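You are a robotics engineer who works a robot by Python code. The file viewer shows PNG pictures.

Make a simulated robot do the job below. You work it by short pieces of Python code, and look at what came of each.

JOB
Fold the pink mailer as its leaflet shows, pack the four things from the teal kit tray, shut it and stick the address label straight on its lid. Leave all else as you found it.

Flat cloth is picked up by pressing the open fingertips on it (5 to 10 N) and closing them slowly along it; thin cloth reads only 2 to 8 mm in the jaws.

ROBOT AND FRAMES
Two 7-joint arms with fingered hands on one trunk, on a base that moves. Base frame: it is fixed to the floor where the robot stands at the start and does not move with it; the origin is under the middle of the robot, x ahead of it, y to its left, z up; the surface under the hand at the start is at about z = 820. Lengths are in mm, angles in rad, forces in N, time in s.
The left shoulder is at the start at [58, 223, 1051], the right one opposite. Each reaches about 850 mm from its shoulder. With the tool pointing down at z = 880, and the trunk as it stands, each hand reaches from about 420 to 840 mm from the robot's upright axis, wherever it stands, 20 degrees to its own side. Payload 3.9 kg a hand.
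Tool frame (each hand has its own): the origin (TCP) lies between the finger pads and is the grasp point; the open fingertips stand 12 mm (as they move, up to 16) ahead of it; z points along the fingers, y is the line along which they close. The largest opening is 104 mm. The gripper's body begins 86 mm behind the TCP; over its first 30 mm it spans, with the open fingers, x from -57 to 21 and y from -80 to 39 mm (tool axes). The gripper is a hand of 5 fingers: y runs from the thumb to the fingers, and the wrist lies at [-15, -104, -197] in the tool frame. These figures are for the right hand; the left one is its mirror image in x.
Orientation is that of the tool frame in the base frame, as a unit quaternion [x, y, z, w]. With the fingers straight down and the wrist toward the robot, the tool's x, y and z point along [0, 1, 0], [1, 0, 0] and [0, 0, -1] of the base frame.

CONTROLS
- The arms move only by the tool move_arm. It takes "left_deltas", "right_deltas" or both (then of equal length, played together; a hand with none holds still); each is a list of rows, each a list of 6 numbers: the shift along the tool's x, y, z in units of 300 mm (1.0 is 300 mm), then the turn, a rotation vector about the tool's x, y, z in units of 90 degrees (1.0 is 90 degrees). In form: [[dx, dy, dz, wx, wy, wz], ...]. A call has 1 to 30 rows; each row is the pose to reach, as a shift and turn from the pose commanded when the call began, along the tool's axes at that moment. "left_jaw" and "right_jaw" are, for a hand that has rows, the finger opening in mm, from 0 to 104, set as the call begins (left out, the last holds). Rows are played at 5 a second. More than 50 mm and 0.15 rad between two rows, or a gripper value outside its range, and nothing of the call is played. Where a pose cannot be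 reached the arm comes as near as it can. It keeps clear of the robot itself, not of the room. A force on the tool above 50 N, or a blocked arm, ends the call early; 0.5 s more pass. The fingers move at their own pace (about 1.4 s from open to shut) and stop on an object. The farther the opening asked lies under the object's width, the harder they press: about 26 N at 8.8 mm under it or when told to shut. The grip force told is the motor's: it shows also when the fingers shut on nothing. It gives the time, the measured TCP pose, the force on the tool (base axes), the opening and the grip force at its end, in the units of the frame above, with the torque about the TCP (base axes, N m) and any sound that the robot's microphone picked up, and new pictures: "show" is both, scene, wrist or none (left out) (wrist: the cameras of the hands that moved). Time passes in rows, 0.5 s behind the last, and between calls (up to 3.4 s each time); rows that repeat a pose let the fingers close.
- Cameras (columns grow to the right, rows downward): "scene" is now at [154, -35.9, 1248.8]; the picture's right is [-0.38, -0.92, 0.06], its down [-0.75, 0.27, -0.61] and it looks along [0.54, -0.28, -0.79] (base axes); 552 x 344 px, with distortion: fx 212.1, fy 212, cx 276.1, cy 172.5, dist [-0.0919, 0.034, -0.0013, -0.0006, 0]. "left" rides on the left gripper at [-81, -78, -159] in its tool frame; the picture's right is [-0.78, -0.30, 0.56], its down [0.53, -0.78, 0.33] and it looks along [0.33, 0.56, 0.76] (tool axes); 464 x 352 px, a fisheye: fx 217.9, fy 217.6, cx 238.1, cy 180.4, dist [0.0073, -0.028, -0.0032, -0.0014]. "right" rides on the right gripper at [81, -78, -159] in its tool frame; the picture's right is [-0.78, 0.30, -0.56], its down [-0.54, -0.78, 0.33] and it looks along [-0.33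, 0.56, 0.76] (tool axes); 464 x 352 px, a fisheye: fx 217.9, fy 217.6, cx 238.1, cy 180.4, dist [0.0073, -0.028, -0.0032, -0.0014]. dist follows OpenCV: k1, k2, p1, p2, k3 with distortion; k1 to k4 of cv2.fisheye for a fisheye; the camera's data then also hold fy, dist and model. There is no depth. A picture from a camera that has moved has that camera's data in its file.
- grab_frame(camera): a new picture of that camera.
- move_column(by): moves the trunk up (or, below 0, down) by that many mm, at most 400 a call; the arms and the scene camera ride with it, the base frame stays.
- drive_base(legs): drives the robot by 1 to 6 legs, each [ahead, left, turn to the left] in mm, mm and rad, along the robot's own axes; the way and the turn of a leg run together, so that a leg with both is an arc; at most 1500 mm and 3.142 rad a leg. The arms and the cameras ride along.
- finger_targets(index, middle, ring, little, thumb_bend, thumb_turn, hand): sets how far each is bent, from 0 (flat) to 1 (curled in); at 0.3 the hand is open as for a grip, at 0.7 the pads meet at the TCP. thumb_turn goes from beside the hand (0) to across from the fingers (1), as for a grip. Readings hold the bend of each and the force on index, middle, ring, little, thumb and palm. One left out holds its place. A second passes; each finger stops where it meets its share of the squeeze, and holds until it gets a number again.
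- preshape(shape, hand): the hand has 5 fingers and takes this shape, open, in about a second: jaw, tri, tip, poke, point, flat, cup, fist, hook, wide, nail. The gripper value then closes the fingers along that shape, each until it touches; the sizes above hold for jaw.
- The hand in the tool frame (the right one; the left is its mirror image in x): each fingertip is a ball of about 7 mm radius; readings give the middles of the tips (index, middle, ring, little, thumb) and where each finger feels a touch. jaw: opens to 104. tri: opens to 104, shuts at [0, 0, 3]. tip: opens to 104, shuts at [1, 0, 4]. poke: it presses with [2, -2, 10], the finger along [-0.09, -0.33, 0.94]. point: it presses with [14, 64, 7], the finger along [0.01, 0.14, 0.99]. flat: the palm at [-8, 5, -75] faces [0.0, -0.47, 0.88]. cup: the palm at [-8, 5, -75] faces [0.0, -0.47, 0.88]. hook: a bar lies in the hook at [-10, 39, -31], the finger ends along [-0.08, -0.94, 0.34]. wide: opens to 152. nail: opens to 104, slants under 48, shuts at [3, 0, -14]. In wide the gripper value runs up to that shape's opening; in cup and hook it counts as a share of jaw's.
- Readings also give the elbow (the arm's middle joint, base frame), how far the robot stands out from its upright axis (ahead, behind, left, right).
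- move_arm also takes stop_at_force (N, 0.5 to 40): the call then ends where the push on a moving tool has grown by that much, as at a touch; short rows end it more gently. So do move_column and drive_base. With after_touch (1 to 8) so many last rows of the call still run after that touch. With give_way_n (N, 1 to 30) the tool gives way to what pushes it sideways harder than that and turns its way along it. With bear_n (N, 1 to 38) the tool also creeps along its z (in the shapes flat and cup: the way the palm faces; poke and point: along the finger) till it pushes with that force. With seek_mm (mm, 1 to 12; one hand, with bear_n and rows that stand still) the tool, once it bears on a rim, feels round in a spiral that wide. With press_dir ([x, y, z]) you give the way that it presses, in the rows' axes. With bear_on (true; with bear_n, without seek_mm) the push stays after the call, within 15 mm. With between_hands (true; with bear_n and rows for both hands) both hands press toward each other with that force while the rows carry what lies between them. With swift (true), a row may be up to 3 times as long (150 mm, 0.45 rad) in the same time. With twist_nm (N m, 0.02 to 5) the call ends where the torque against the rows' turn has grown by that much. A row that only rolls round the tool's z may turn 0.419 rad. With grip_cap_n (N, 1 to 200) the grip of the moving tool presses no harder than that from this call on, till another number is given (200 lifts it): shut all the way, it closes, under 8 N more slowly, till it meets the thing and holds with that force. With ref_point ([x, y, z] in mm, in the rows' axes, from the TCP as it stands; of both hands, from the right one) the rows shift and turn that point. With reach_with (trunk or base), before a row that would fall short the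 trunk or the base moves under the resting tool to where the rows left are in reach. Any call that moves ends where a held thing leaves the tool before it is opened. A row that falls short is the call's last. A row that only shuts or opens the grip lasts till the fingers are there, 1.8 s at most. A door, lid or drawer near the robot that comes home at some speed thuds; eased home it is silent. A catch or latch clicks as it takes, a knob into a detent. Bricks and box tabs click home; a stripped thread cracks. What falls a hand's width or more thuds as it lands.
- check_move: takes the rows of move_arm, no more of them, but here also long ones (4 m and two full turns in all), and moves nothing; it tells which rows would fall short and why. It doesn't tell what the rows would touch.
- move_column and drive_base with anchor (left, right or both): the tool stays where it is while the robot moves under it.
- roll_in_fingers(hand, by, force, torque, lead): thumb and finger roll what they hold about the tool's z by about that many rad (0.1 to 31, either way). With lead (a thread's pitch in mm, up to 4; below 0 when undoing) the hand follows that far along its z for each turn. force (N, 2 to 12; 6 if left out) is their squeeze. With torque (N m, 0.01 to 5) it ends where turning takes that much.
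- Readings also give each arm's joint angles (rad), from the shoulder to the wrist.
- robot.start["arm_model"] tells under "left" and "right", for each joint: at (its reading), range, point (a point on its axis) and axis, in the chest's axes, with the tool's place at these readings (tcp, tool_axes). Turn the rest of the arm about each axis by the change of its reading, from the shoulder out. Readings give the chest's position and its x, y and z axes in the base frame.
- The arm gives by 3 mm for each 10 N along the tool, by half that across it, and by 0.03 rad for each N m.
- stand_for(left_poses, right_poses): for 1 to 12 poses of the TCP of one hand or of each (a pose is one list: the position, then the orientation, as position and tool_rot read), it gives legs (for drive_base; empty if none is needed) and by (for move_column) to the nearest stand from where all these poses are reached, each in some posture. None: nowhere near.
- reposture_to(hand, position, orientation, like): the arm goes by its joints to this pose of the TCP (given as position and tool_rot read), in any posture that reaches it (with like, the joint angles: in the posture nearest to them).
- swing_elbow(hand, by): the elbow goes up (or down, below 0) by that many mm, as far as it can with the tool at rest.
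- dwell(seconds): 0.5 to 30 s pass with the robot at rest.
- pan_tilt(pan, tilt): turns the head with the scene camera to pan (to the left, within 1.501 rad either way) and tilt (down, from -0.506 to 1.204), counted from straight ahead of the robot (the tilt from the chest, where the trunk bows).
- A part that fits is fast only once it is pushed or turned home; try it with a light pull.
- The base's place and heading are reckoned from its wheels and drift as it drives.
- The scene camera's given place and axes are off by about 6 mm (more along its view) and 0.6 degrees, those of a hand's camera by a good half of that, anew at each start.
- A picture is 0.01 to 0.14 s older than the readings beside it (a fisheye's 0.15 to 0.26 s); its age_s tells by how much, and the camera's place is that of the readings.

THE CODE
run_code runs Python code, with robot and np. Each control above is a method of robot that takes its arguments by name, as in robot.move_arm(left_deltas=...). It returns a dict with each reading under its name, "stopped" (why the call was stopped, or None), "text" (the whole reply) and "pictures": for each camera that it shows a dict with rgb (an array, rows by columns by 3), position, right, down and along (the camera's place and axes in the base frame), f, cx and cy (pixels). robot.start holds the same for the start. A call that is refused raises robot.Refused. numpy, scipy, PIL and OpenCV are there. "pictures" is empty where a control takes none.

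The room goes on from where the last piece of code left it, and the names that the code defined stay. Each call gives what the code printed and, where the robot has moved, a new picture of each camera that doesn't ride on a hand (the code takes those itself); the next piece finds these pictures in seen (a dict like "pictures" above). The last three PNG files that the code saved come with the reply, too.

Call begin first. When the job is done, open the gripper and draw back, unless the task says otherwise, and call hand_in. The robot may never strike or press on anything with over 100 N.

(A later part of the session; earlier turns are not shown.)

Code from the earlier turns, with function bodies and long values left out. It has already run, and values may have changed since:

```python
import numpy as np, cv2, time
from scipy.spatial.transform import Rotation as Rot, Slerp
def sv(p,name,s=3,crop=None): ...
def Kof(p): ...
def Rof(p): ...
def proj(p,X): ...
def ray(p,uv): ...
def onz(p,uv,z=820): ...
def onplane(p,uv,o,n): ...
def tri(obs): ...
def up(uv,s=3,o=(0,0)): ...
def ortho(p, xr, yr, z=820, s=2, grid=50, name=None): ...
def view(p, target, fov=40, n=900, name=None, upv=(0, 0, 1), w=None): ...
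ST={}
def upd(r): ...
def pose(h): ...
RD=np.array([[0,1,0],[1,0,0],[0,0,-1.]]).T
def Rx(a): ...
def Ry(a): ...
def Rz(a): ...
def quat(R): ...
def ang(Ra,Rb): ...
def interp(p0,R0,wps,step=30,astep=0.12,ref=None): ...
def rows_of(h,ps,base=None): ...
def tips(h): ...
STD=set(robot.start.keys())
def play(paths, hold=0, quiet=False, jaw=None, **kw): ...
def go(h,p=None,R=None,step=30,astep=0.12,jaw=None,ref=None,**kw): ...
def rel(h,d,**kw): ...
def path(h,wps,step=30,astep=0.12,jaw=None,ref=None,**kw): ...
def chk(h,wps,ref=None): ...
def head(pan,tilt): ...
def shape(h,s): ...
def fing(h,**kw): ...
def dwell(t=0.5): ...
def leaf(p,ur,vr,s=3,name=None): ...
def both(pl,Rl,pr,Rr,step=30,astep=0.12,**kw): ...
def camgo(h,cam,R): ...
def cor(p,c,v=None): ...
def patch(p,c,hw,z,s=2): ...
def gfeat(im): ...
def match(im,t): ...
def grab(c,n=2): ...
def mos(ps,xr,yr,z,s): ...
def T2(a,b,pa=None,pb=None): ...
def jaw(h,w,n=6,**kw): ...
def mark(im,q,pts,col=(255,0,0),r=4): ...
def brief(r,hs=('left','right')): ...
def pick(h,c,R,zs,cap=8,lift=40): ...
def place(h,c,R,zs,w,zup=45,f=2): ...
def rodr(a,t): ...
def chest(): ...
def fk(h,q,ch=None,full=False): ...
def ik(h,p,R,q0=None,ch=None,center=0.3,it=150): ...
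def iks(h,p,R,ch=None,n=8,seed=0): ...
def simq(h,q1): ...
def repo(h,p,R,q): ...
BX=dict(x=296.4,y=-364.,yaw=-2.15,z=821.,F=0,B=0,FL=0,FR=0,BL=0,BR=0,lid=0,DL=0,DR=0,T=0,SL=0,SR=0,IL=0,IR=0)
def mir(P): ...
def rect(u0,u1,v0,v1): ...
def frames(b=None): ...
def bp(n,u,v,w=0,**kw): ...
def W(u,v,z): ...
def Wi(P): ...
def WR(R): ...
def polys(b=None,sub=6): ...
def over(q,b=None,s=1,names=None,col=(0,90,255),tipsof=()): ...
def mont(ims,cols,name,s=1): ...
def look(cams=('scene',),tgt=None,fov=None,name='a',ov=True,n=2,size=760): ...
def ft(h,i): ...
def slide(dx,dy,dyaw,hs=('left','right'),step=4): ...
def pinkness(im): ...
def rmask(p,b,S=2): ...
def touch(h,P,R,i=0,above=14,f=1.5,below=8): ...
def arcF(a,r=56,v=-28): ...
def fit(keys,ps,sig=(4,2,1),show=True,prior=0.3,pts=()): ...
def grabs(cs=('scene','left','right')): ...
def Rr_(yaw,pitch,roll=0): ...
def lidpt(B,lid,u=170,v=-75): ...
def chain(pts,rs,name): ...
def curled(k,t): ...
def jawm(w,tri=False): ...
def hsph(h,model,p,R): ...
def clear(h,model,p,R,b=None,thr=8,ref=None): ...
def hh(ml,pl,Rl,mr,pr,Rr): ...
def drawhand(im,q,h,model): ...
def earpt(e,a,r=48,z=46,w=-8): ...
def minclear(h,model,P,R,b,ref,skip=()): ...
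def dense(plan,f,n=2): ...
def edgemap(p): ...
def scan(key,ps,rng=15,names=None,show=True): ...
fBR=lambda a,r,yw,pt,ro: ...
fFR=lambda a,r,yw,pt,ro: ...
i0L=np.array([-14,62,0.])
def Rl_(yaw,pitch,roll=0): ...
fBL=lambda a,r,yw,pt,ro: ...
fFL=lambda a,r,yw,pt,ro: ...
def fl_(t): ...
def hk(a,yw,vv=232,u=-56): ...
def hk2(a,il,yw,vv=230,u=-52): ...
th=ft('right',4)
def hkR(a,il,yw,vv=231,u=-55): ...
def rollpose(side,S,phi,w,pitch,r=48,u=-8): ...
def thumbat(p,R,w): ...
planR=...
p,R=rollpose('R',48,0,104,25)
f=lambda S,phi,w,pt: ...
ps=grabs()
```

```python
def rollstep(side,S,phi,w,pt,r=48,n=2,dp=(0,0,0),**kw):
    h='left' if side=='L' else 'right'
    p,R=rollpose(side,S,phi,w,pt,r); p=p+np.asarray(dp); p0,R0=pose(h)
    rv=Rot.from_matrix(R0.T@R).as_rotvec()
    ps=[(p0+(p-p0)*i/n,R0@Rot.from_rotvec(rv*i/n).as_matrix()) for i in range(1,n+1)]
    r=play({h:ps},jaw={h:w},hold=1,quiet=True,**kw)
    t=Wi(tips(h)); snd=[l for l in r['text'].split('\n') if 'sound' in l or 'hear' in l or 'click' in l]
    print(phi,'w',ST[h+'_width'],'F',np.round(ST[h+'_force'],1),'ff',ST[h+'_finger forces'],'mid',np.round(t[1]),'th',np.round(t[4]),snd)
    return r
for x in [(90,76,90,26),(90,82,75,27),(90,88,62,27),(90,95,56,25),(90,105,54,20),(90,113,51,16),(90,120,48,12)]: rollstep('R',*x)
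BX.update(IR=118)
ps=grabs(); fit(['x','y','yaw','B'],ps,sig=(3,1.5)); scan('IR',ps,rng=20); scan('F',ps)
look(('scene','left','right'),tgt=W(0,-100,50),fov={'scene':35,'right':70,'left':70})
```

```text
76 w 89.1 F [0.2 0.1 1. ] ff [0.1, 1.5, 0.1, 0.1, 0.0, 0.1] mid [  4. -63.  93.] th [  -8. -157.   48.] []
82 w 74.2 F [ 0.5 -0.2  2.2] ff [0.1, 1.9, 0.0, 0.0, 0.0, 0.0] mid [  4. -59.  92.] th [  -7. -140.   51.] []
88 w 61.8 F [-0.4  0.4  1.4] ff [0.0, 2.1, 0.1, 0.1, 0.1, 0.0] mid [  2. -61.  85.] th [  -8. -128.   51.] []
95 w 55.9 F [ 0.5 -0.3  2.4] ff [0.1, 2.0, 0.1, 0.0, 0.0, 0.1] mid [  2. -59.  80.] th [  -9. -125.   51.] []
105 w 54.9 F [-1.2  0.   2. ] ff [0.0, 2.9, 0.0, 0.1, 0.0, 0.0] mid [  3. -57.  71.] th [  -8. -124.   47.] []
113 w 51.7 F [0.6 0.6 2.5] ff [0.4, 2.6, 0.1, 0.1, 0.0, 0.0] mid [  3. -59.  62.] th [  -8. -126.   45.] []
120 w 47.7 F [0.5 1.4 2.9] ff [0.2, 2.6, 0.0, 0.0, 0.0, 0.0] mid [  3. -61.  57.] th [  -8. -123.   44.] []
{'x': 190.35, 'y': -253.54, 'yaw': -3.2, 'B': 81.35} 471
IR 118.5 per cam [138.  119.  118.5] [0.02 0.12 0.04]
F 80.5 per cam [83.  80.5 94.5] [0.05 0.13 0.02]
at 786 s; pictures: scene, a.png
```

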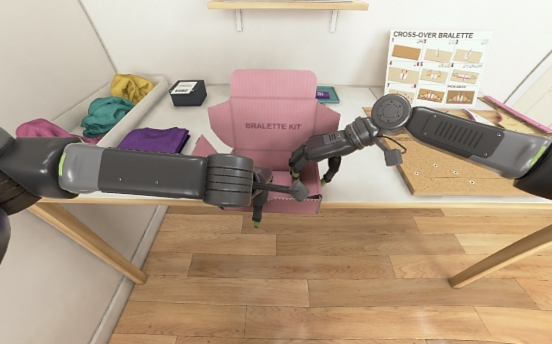

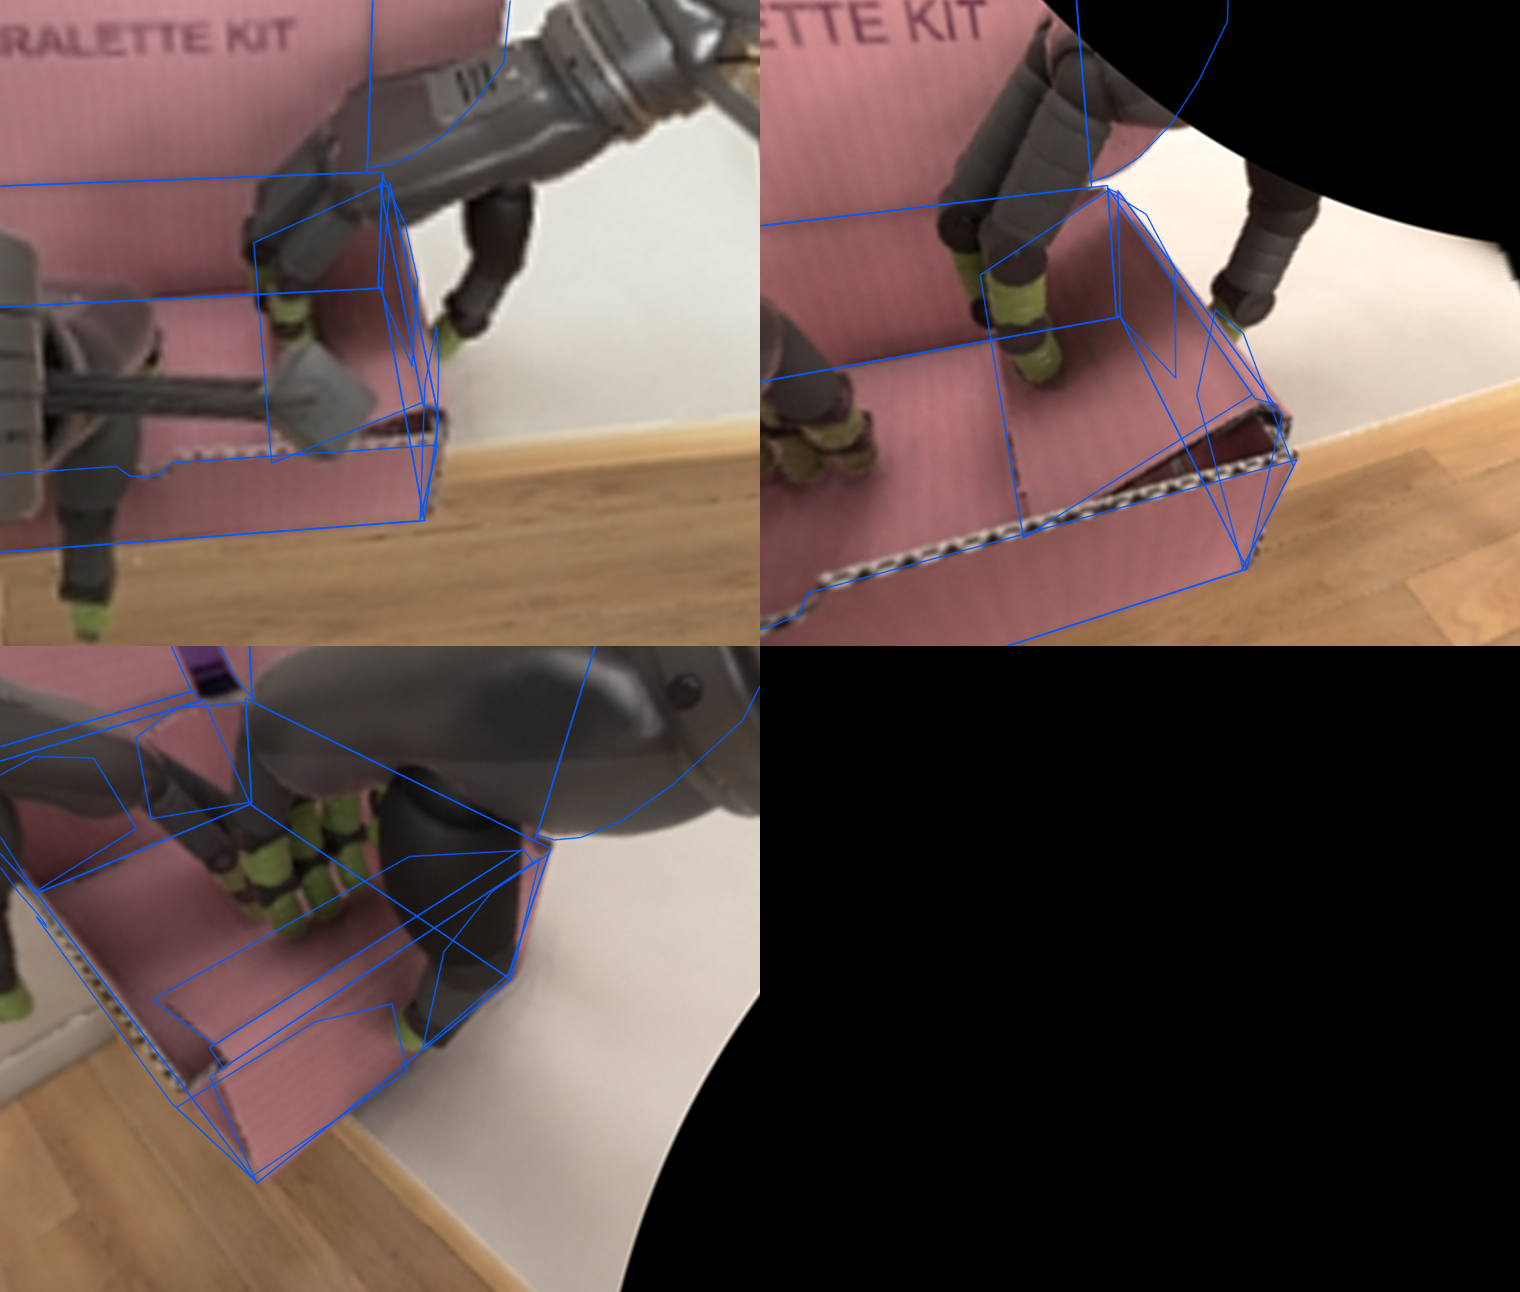

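```python
for x in [(90,128,44,8),(90,136,40,4),(90,144,35,1),(90,152,29,0),(90,159,24,-2)]: r=rollstep('R',*x,r=46)
print(ST['right_fingertips'],[l for l in r['text'].split('\n') if 'touch' in l])
BX.update(IR=156)
ps=grabs(); fit(['x','y','yaw','B'],ps,sig=(3,1.5)); scan('IR',ps,rng=20); scan('F',ps)
look(('scene','left','right'),tgt=W(0,-100,50),fov={'scene':35,'right':70,'left':70},ov=False)
```

```text
128 w 41.5 F [ 1.5 -1.4  0.6] ff [1.2, 0.8, 0.2, 0.1, 4.6, 0.0] mid [  3. -67.  49.] th [  -8. -122.   42.] []
136 w 40.5 F [ 0.7 -0.9  2.5] ff [1.2, 1.0, 0.2, 0.0, 0.8, 0.0] mid [  3. -68.  49.] th [  -8. -124.   45.] []
144 w 35.5 F [ 0.4 -3.4  4.2] ff [2.3, 1.1, 0.5, 0.0, 6.6, 0.0] mid [  1. -73.  39.] th [  -9. -121.   40.] []
152 w 31.3 F [-1.7 -4.3  7. ] ff [4.2, 1.5, 1.1, 0.1, 10.5, 0.1] mid [  2. -78.  38.] th [  -8. -121.   39.] []
159 w 28.6 F [-1.7 -4.3 11.6] ff [6.0, 1.3, 2.4, 0.1, 13.3, 0.1] mid [  3. -81.  34.] th [  -7. -121.   37.] []
[[6.3, 17.3, 3.8], [-10.9, 19.2, 3.3], [-26.8, 17.3, 0.1], [-41.8, 19.3, -13.2], [-1.3, -20.5, 2.3]] ['left_touch: [-, [10.1, 62.2, 11.2], -, -, -]', 'right_touch: [[6.0, 14.1, 5.2], [-12.2, 14.4, 6.7], [-27.4, 13.4, 3.2], -, [-0.9, -14.9, 2.5]]']
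{'x': 189.79, 'y': -254.64, 'yaw': -3.23, 'B': 82.53} 385
IR 176.0 per cam [176. 136. 176.] [0.04 0.03 0.09]
F 82.0 per cam [84. 82. 87.] [0.06 0.14 0.03]
at 796 s; pictures: scene, a.png
```

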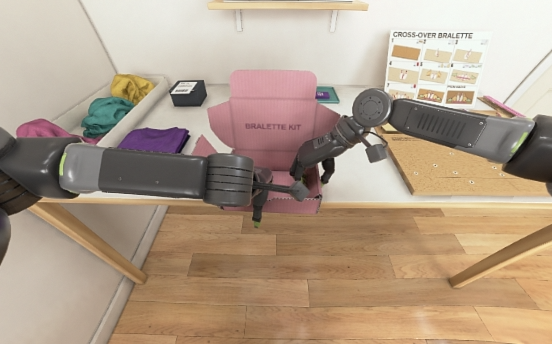

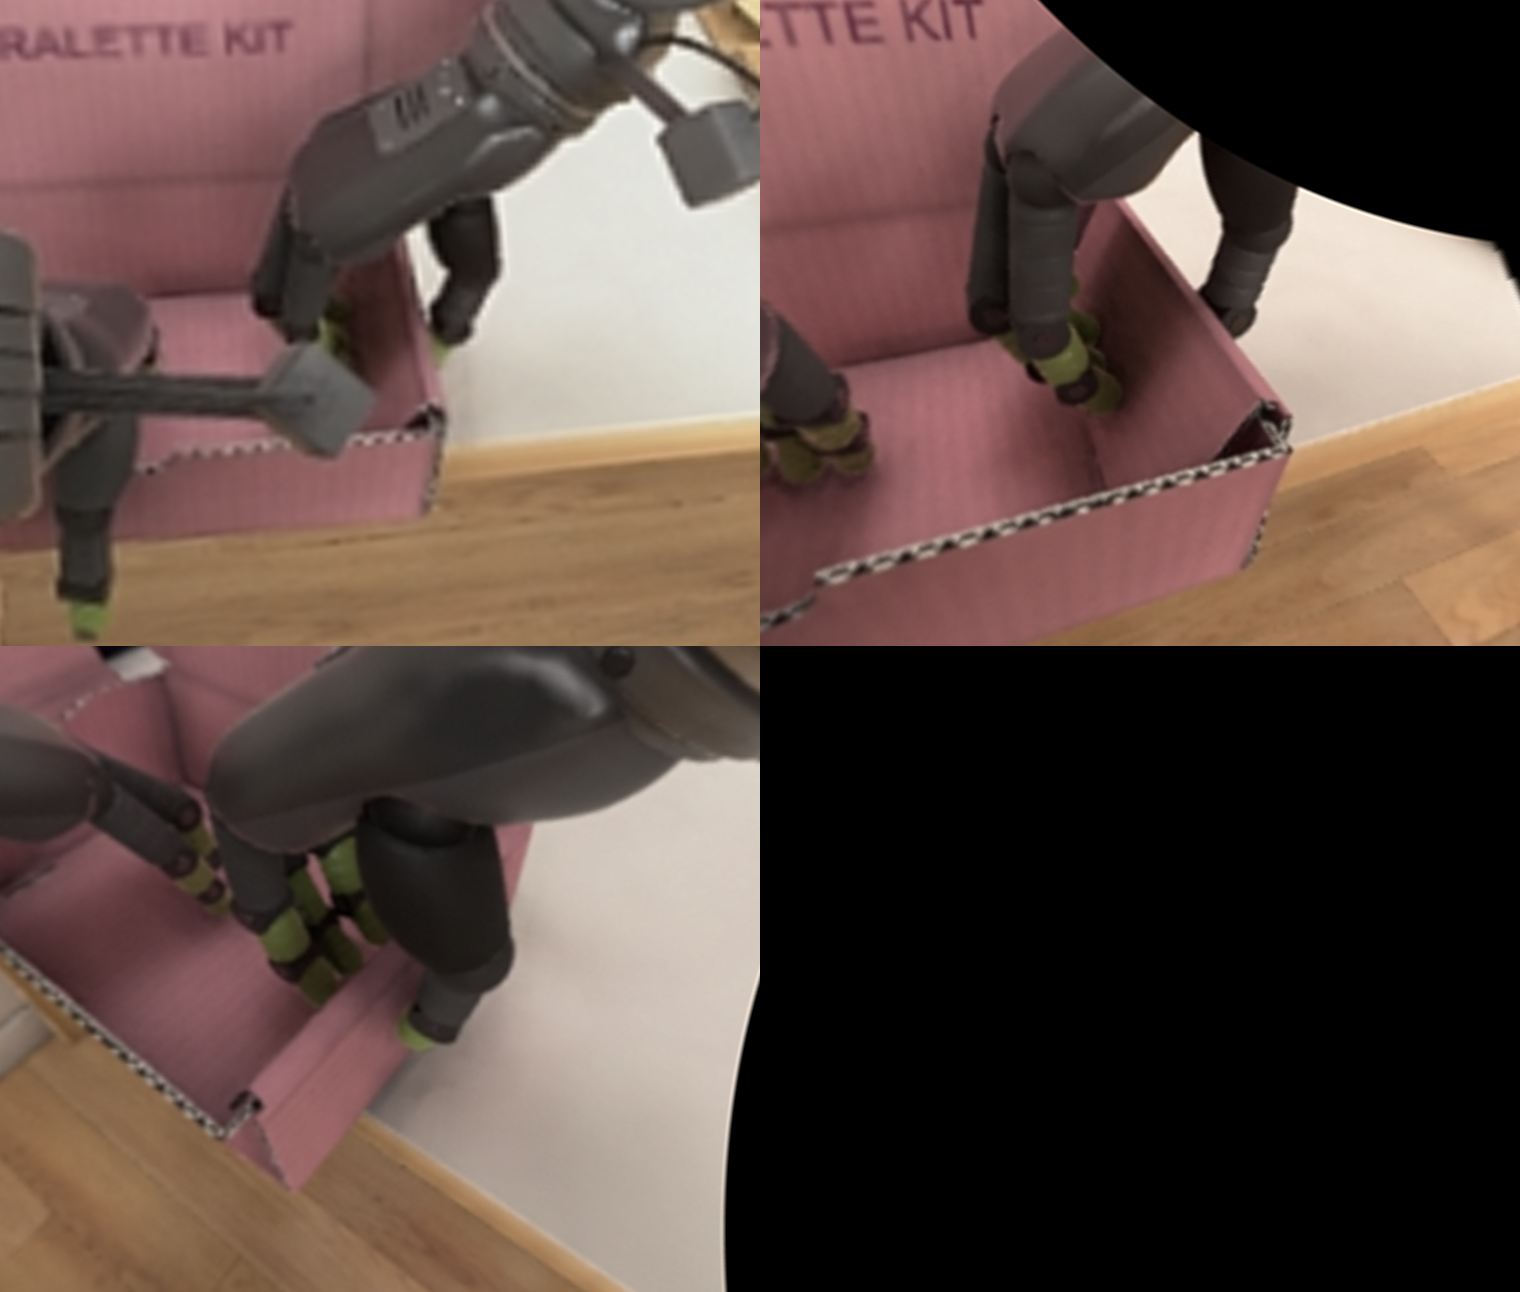

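```python
def sq(side,w,dz=0,s_th=121.5,n=3):
    h='left' if side=='L' else 'right'; sg=1 if side=='L' else -1
    p,R=pose(h); wn=ST[h+'_width']; t=Wi(tips(h))
    # keep the thumb on the wall: TCP goes to where it must be for the new opening
    q=Wi(p); q[1]=sg*(s_th-7-min(wn,w+4)/2); q[2]+=dz
    r=play({h:[(W(*q),R)]},jaw={h:w},hold=n,quiet=True)
    t=Wi(tips(h)); ex=[l for l in r['text'].split('\n') if l.split(':')[0] not in STD and 'joints allow' not in l and 'touch' not in l and 'mean' not in l and 'still' not in l]
    print(w,'w',ST[h+'_width'],'F',np.round(ST[h+'_force'],1),'ff',ST[h+'_finger forces'],'mid',np.round(t[1]),'th',np.round(t[4]),ex)
sq('R',20,2); sq('R',16,0.5); sq('R',12,0.5)
look(('scene','left'),tgt=W(0,-100,50),fov={'scene':35,'right':70,'left':70},ov=False)
```

```text
20 w 23.6 F [-0.3 -0.5  7.5] ff [5.9, 3.1, 2.1, 0.1, 11.5, 0.0] mid [  5. -82.  36.] th [  -6. -119.   38.] []
16 w 20.8 F [1.8 4.7 4.5] ff [10.3, 5.3, 3.0, 0.0, 14.2, 0.1] mid [  3. -84.  35.] th [  -7. -118.   37.] []
12 w 19.5 F [-0.2  8.9  2.4] ff [13.7, 7.5, 4.4, 0.0, 17.6, 0.0] mid [  3. -89.  35.] th [  -7. -120.   37.] []
at 803 s; pictures: scene, a.png
```

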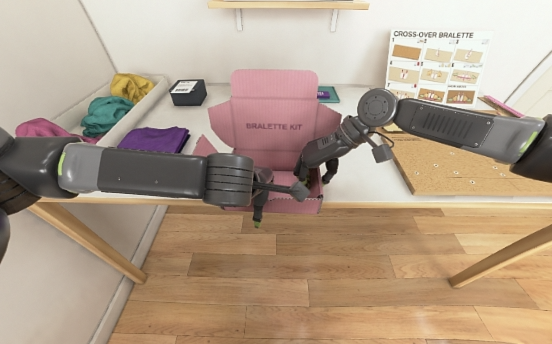

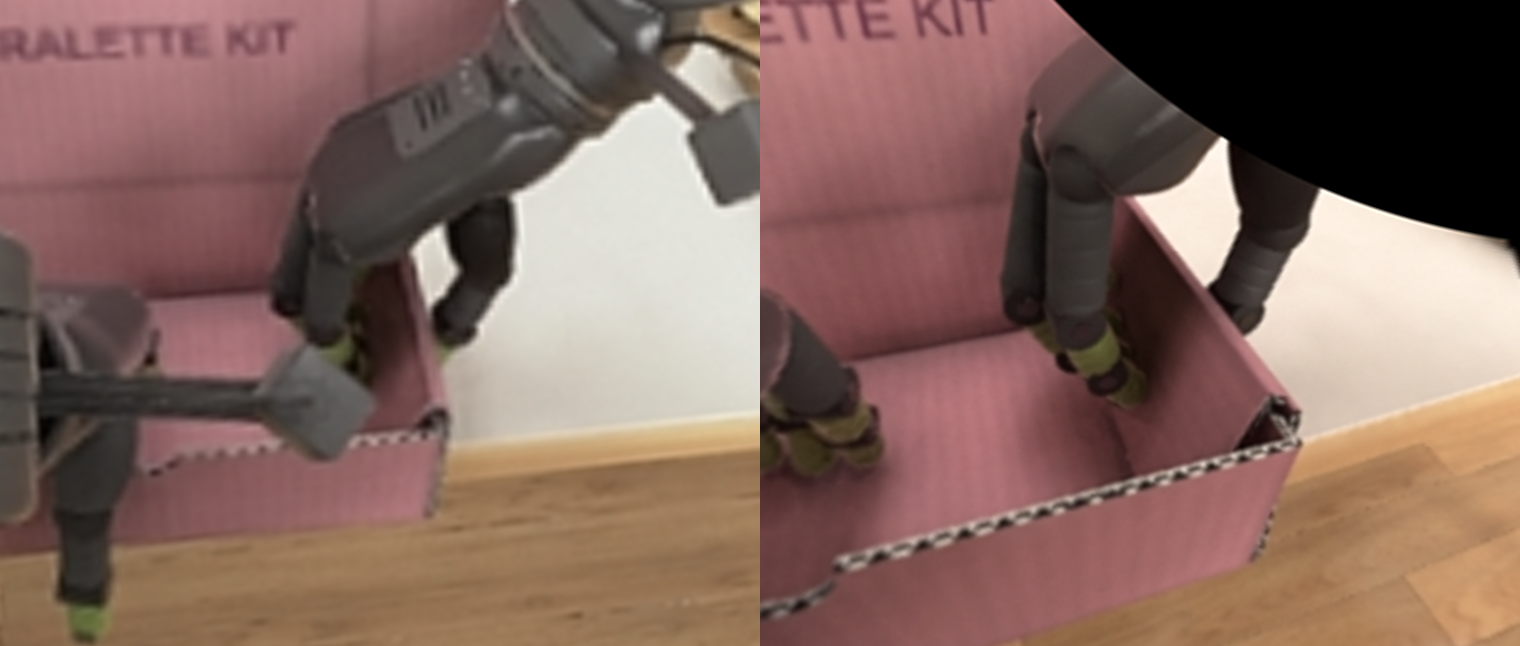

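```python
def rep(h,r=None):
    t=Wi(tips(h)); ex=[] if r is None else [l for l in r['text'].split('\n') if l.split(':')[0] not in STD and 'joints allow' not in l and 'touch' not in l and 'still' not in l]
    print('w',ST[h+'_width'],'F',np.round(ST[h+'_force'],1),'ff',ST[h+'_finger forces'],'mid',np.round(t[1],1),'th',np.round(t[4],1),ex)
ps=grabs(); BX['IR']=165; fit(['x','y','yaw','B'],ps,sig=(3,1.5))
for k in range(3):
    p,R=pose('right'); tt=ft('right',4)
    R2=R@Rx(4.0)
    print('finger rise',(R2@(ft('right',1)-tt)-R@(ft('right',1)-tt))[2])
    if (R2@(ft('right',1)-tt)-R@(ft('right',1)-tt))[2]<0: R2=R@Rx(-4.0)
    r=go('right',p+R@tt+Rz(BX['yaw'])@[0,1.2,0],R2,ref=tt,astep=0.03,hold=2,quiet=True); rep('right',r)
look(('scene','left'),tgt=W(0,-100,50),fov={'scene':35,'right':70,'left':60},ov=False)
```

```text
{'x': 190.18, 'y': -257.74, 'yaw': -2.88, 'B': 82.93} 378
finger rise -2.2126734758800852
w 19.1 F [-0.4  7.8  1.4] ff [10.4, 6.7, 4.0, 0.1, 15.2, 0.0] mid [  1.9 -85.6  36.6] th [  -8.6 -117.4   36.1] ['left_mean force: [0.47, -3.55, 14.32]', 'right_mean force: [0.66, 8.41, 1.12]']
finger rise -2.2194956479743526
w 19.2 F [0.3 7.9 1.8] ff [9.8, 6.4, 4.1, 0.3, 16.1, 0.1] mid [  1.9 -85.7  37.7] th [  -7.3 -116.6   35.4] ['left_mean force: [1.56, -3.89, 13.86]', 'right_mean force: [-0.12, 7.13, 1.79]']
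finger rise -2.1629755586432062
w 19.1 F [-0.1  2.9  0.6] ff [8.8, 5.8, 4.1, 0.1, 18.2, 0.0] mid [  0.3 -87.1  38.3] th [  -8.5 -117.    34.4] ['left_mean force: [1.0, -2.56, 14.54]', 'right_mean force: [-0.1, 3.49, 0.83]']
at 812 s; pictures: scene, a.png
```

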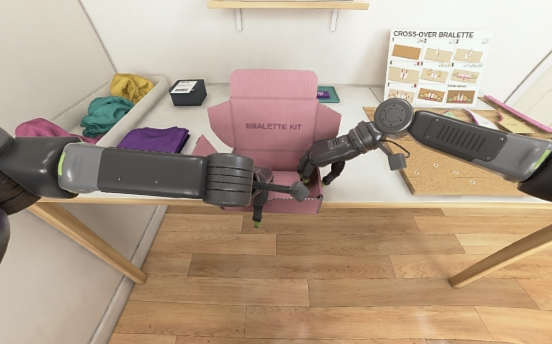

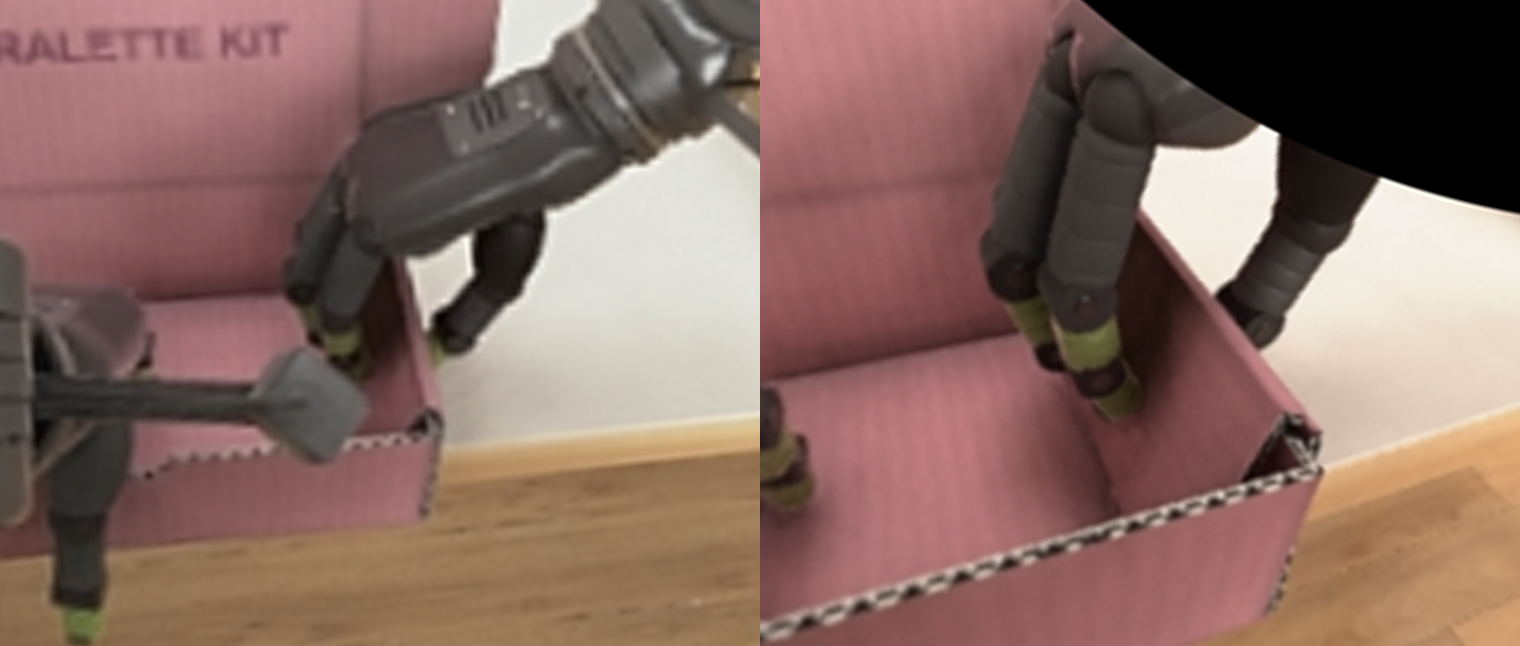

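```python
A=grab('left',8); B=grab('right',8); S=grab('scene',8)
q1=view(A,W(-60,-105,60),fov=22,n=640,w=760); q2=view(A,W(-20,-90,10),fov=30,n=640,w=760); q3=view(B,W(-60,-105,55),fov=25,n=640,w=760); q4=view(S,W(-40,-105,50),fov=14,n=640,w=760)
def enh(im):
    f=im.astype(np.float32); lo,hi=np.percentile(f,1),np.percentile(f,97); return (np.clip((f-lo)/(hi-lo),0,1)**0.7*255).astype(np.uint8)
mont([enh(q['rgb']) for q in (q1,q2,q3,q4)],2,'a')
```

```text
at 816 s; pictures: a.png
```

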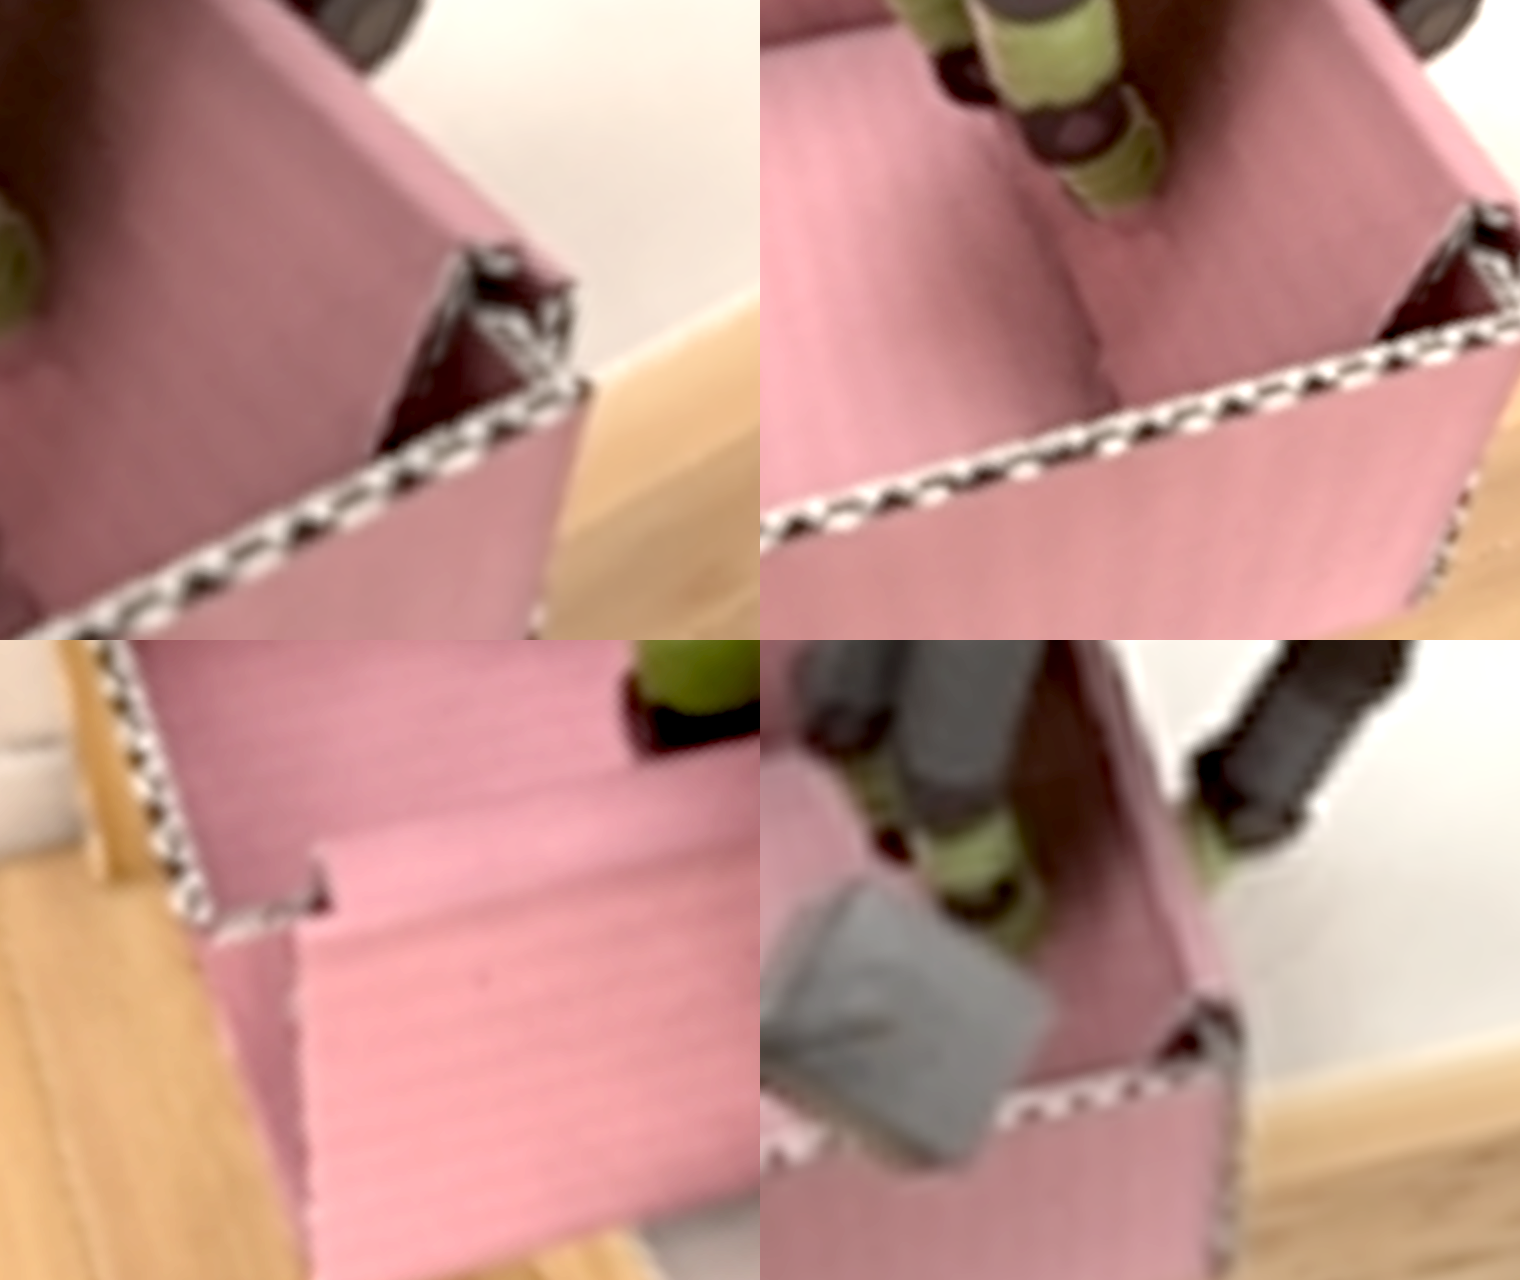

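```python
p,R=pose('right'); q=Wi(p)
go('right',W(q[0],q[1]+7,q[2]),Rr_(90,4),jaw=36,hold=3,quiet=True); rep('right')
go('right',W(q[0],q[1]+12,q[2]+8),Rr_(90,4),jaw=56,hold=3,quiet=True); rep('right')
go('right',W(q[0],q[1]+6,q[2]+25),Rr_(90,4),jaw=84,hold=3,quiet=True); rep('right')
go('right',W(q[0],q[1]-5,110),Rr_(90,4),step=10,quiet=True); rep('right')
BX.update(IR=130,SR=85)
ps=grabs(); fit(['x','y','yaw','B','SR'],ps,sig=(3,1.5)); scan('IR',ps,rng=25); scan('F',ps)
look(('scene','left','right'),tgt=W(0,-100,50),fov={'scene':30,'right':60,'left':60},ov=True)
```

```text
w 39.3 F [-0.1  0.6  2.1] ff [0.0, 0.5, 0.1, 0.0, 0.0, 0.1] mid [  2.6 -72.6  39.1] th [  -8.8 -125.8   34.3] []
w 56.3 F [-0.6  1.4  0. ] ff [0.2, 0.4, 0.0, 0.0, 0.0, 0.0] mid [ -0.1 -54.9  44.7] th [ -11.4 -126.    40.7] []
w 83.0 F [ 1.1 -0.5 -0.2] ff [0.0, 0.0, 0.1, 0.0, 0.0, 0.0] mid [  5.3 -49.5  63.2] th [  -6.7 -147.7   55.5] []
w 83.0 F [ 0.6  0.1 -0.2] ff [0.1, 0.0, 0.0, 0.0, 0.0, 0.0] mid [ -0.2 -60.1 109.8] th [ -12.5 -158.3  103.2] []
{'x': 190.06, 'y': -255.05, 'yaw': -3.19, 'B': 82.78, 'SR': 81.29} 450
IR 121.5 per cam [117. 122. 121.] [0.03 0.29 0.15]
F 82.0 per cam [83.5 82.  95. ] [0.05 0.16 0.01]
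at 827 s; pictures: scene, a.png
```

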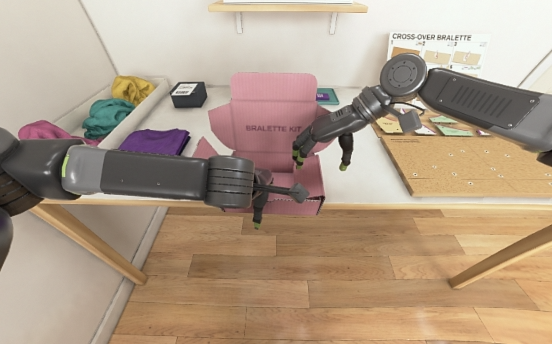

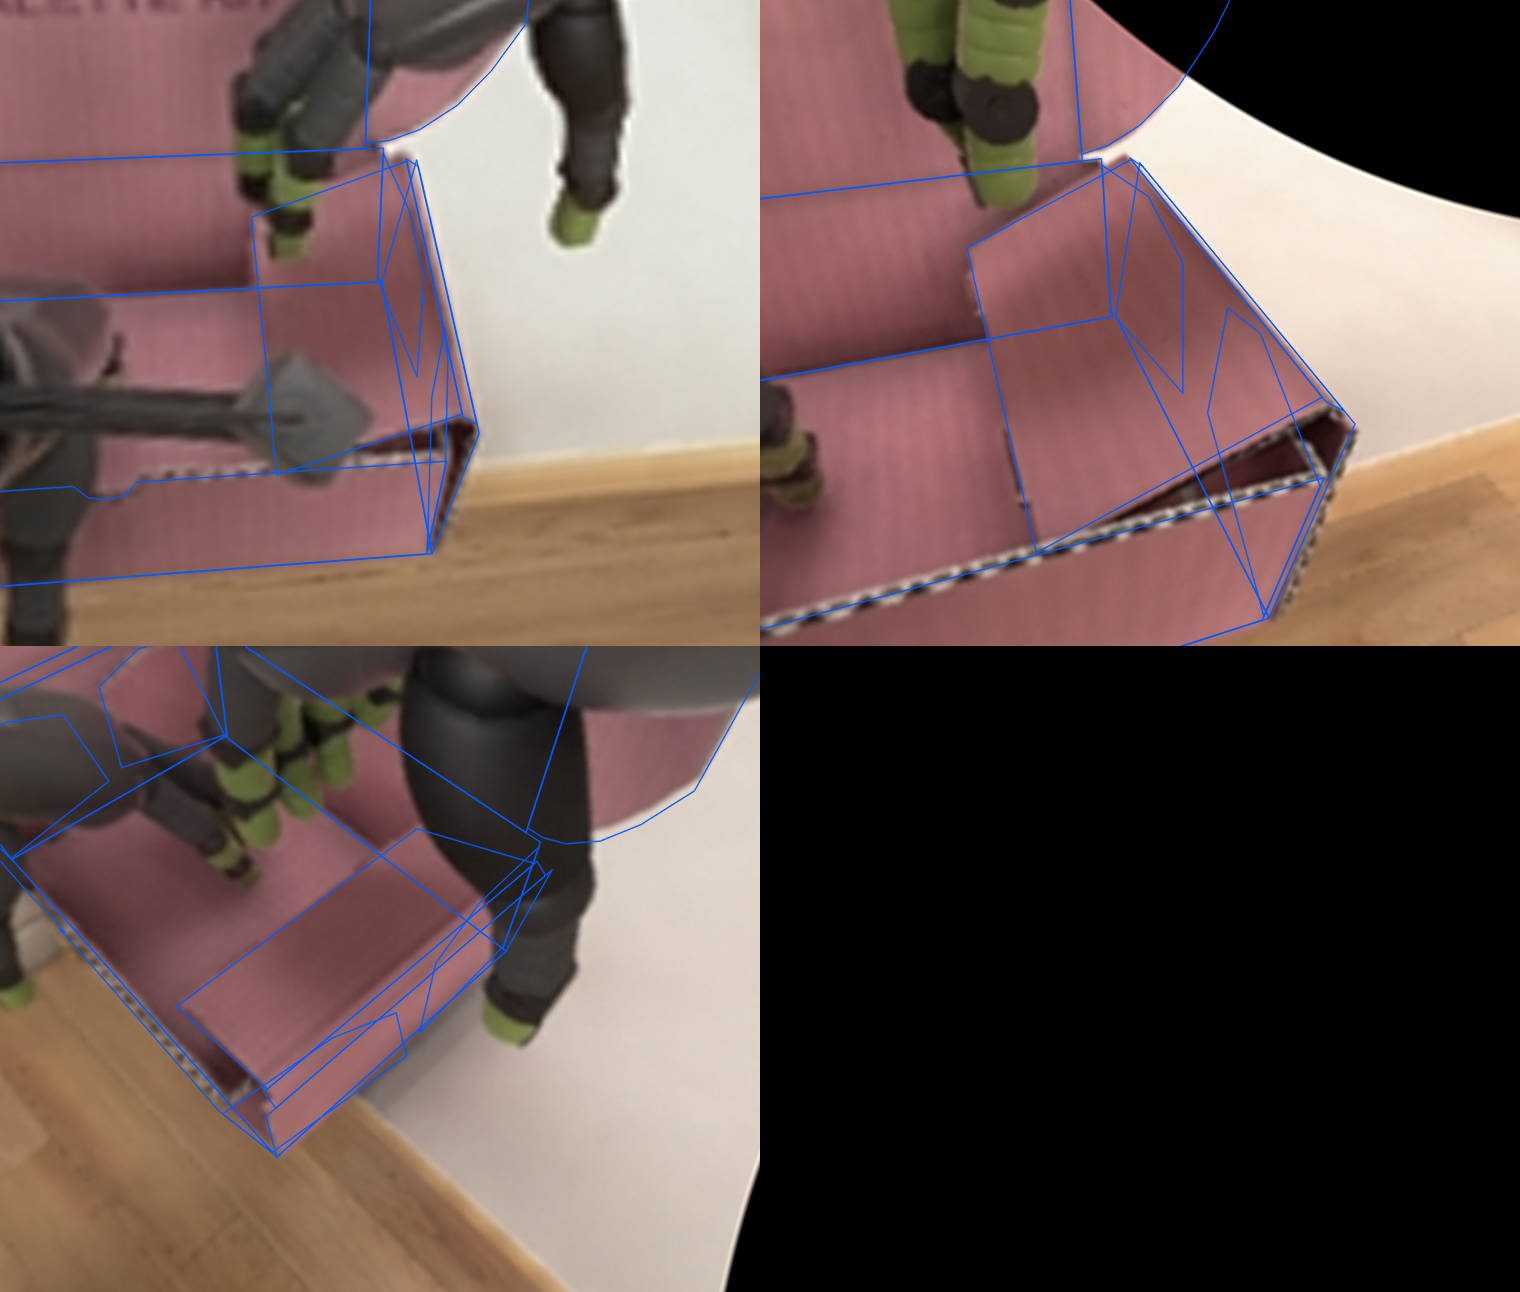

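```python
go('right',W(-10,-170,130),Rr_(80,4),quiet=True)
rel('left',(0,0,13),step=3,quiet=True)
p,R=pose('left'); go('left',(p[0],BX['y']+2,841),Rz(-3)@RD,step=8,quiet=True)
p,R=pose('left'); r=go('left',p+[80,-12,0],R,step=5,stop_at_force=3)
rel('left',(-15,0,0),step=5,quiet=True)
BX['x']+=70; BX['y']-=8
ps=grabs(); fit(['x','y','yaw','B'],ps,sig=(8,4,1.5)); print(Wi(tips('left')))
look(('scene','right'),tgt=W(0,-30,50),fov={'scene':50,'right':80,'left':60},ov=True)
```

```text
off target left [-1.5  3.5 -9.6] 0.037
L p=[ 218.9 -266.8  841. ] F=[-0.6  0.4  0.4] w=93.2 ff=[0.1, 0.0, 0.1, 0.0, 0.8, 0.0] |   ['left_touch: [-, -, -, -, [-3.1, -41.2, -37.2]]']
{'x': 257.45, 'y': -260.89, 'yaw': 4.09, 'B': 82.0} 465
[[   3.204  -14.904   19.693]
 [   5.786    1.601   18.07 ]
 [   9.266   17.295   21.951]
 [   9.439   34.132   41.825]
 [-112.805    5.132   20.914]]
at 840 s; pictures: scene, a.png
```

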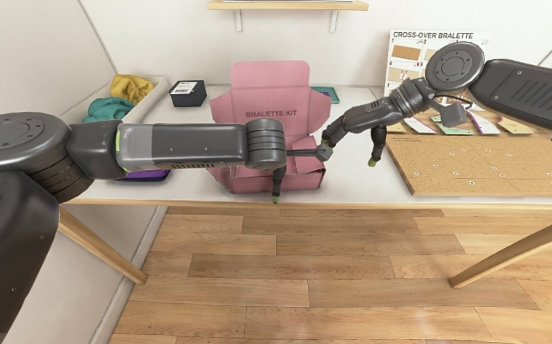

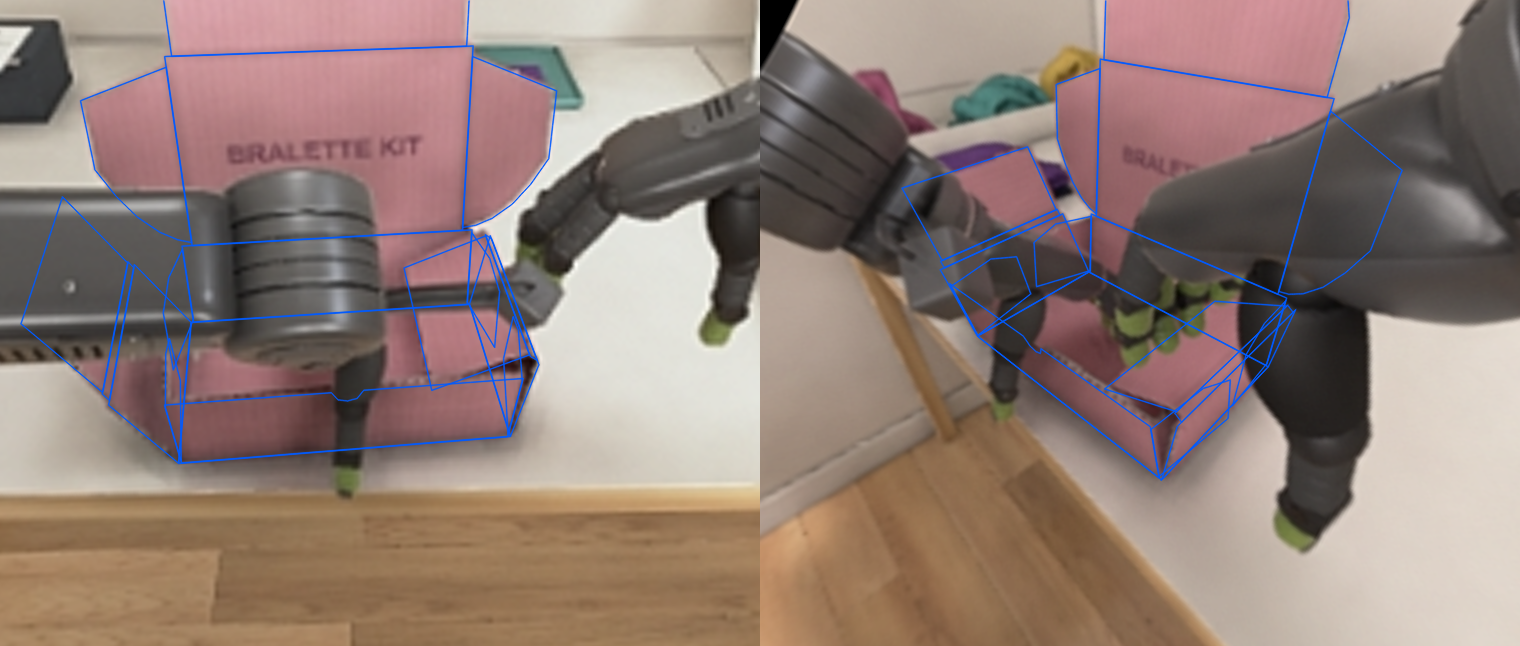

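```python
rel('left',(0,0,100),step=12,quiet=True)
go('left',W(-110,-10,130),Rl_(15,0),quiet=True)
shape('left','point')
pr,Rr=W(8,-97,42),Rr_(90,2)
for yw in (0,10,20,30):
  for pt in (0,10):
    R=Rl_(yw,pt);P=W(-48,-108,79)
    print(yw,pt,clear('left','point',P,R,{'SR':90,'IR':150},ref=i0L),hh('point',P-R@i0L,R,jawm(34),pr,Rr),chk('left',[(P,R)],ref=i0L)[:30])
print(clear('right',jawm(34),pr,Rr,{'SR':90,'IR':148,'B':88}),chk('right',[(pr,Rr)])[:30])
```

```text
0 0 i2/IR:-0 i2/sR:-0 i2/SR:2 i2/FR:5 hands i0/palm:36 every row is in reach
left fin
0 10 i2/IR:-0 i2/sR:-0 i2/SR:2 i2/FR:5 hands i2/t0:42 every row is in reach
left fin
10 0 i2/IR:-0 i2/sR:-0 i2/SR:2 i2/FR:5 hands i0/palm:36 every row is in reach
left fin
10 10 i2/IR:-0 i2/sR:-0 i2/SR:2 i2/FR:5 hands i2/t0:42 every row is in reach
left fin
20 0 i2/IR:-0 i2/sR:-0 i2/SR:2 i2/FR:5 hands i0/palm:35 every row is in reach
left fin
20 10 i2/IR:-0 i2/sR:-0 i2/SR:2 i2/FR:5 hands i0/palm:41 every row is in reach
left fin
30 0 i2/IR:-0 i2/sR:-0 i2/SR:2 i2/FR:5 hands palm/palm:34 every row is in reach
left fin
30 10 i2/IR:-0 i2/sR:-0 i2/SR:2 i2/FR:5 hands i0/palm:40 every row is in reach
left fin
t2/BR:-5 t2/SR:-1 t1/BR:-0 flange/DR:2 f1_2/IR:3 f0_2/IR:3 t1/SR:4 f2_2/IR:5 palm/DR:7 t1/sR:7 every row is in reach
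right fi
at 848 s; pictures: scene
```

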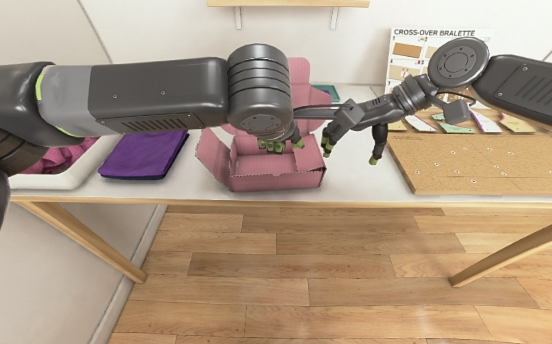

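```python
go('left',W(-75,-60,140),Rl_(15,8),ref=i0L,quiet=True)
jaw('right',64,3)
path('right',[(W(0,-110,125),Rr_(90,8)),(W(0,-97,85),Rr_(90,10)),(W(0,-96,62),Rr_(90,10))],step=12,quiet=True); rep('right')
def rollpose(side,S,phi,w,pitch,r=48,u=0):
    sg=1 if side=='L' else -1
    R=(Rl_ if side=='L' else Rr_)(90,pitch)
    P=bp('I'+side,u,sg*(187.5+r),-8.5,**{'S'+side:S,'I'+side:phi})
    return P-R@np.array([0,w/2+7,4.]),R
for x in [(90,120,54,8),(90,128,47,4),(90,136,41,0),(90,142,36,-3)]: r=rollstep('R',*x,r=46)
BX.update(SR=88,IR=140)
ps=grabs(); fit(['x','y','yaw','B'],ps,sig=(4,1.5)); rep('right')
go('left',W(-45,-108,95),Rl_(15,8),ref=i0L,quiet=True); go('left',W(-45,-108,90),Rl_(15,8),ref=i0L,quiet=True)
look(('left','right'),tgt=W(-40,-105,65),fov={'scene':30,'right':45,'left':45},ov=True)
```

```text
w 63.5 F [0.2 0.6 0.2] ff [0.1, 0.1, 0.0, 0.0, 0.0, 0.0] mid [  9.5 -56.4  62.8] th [  -1.5 -134.3   51.4] []
120 w 53.5 F [ 0.6 -0.5 -0.7] ff [0.1, 0.4, 0.0, 0.1, 0.0, 0.0] mid [ 11. -64.  59.] th [  -0. -131.   50.] []
128 w 39.8 F [0.  0.5 1.2] ff [0.5, 0.0, 0.3, 0.0, 1.1, 0.1] mid [ 12. -66.  50.] th [   1. -119.   48.] []
136 w 40.0 F [-0.8  0.8  0.7] ff [0.4, 0.1, 0.6, 0.0, 0.0, 0.1] mid [ 12. -70.  45.] th [   1. -124.   47.] []
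142 w 32.4 F [-0.1 -1.2  1.2] ff [0.7, 0.1, 0.1, 0.0, 1.5, 0.1] mid [  9. -71.  40.] th [  -2. -116.   45.] []
{'x': 258.85, 'y': -256.76, 'yaw': 4.1, 'B': 82.84} 1281
w 32.4 F [-0.1 -1.2  1.2] ff [0.7, 0.1, 0.1, 0.0, 1.5, 0.1] mid [  7.5 -74.7  40.3] th [  -3.9 -120.    45. ] []
at 860 s; pictures: scene, a.png
```

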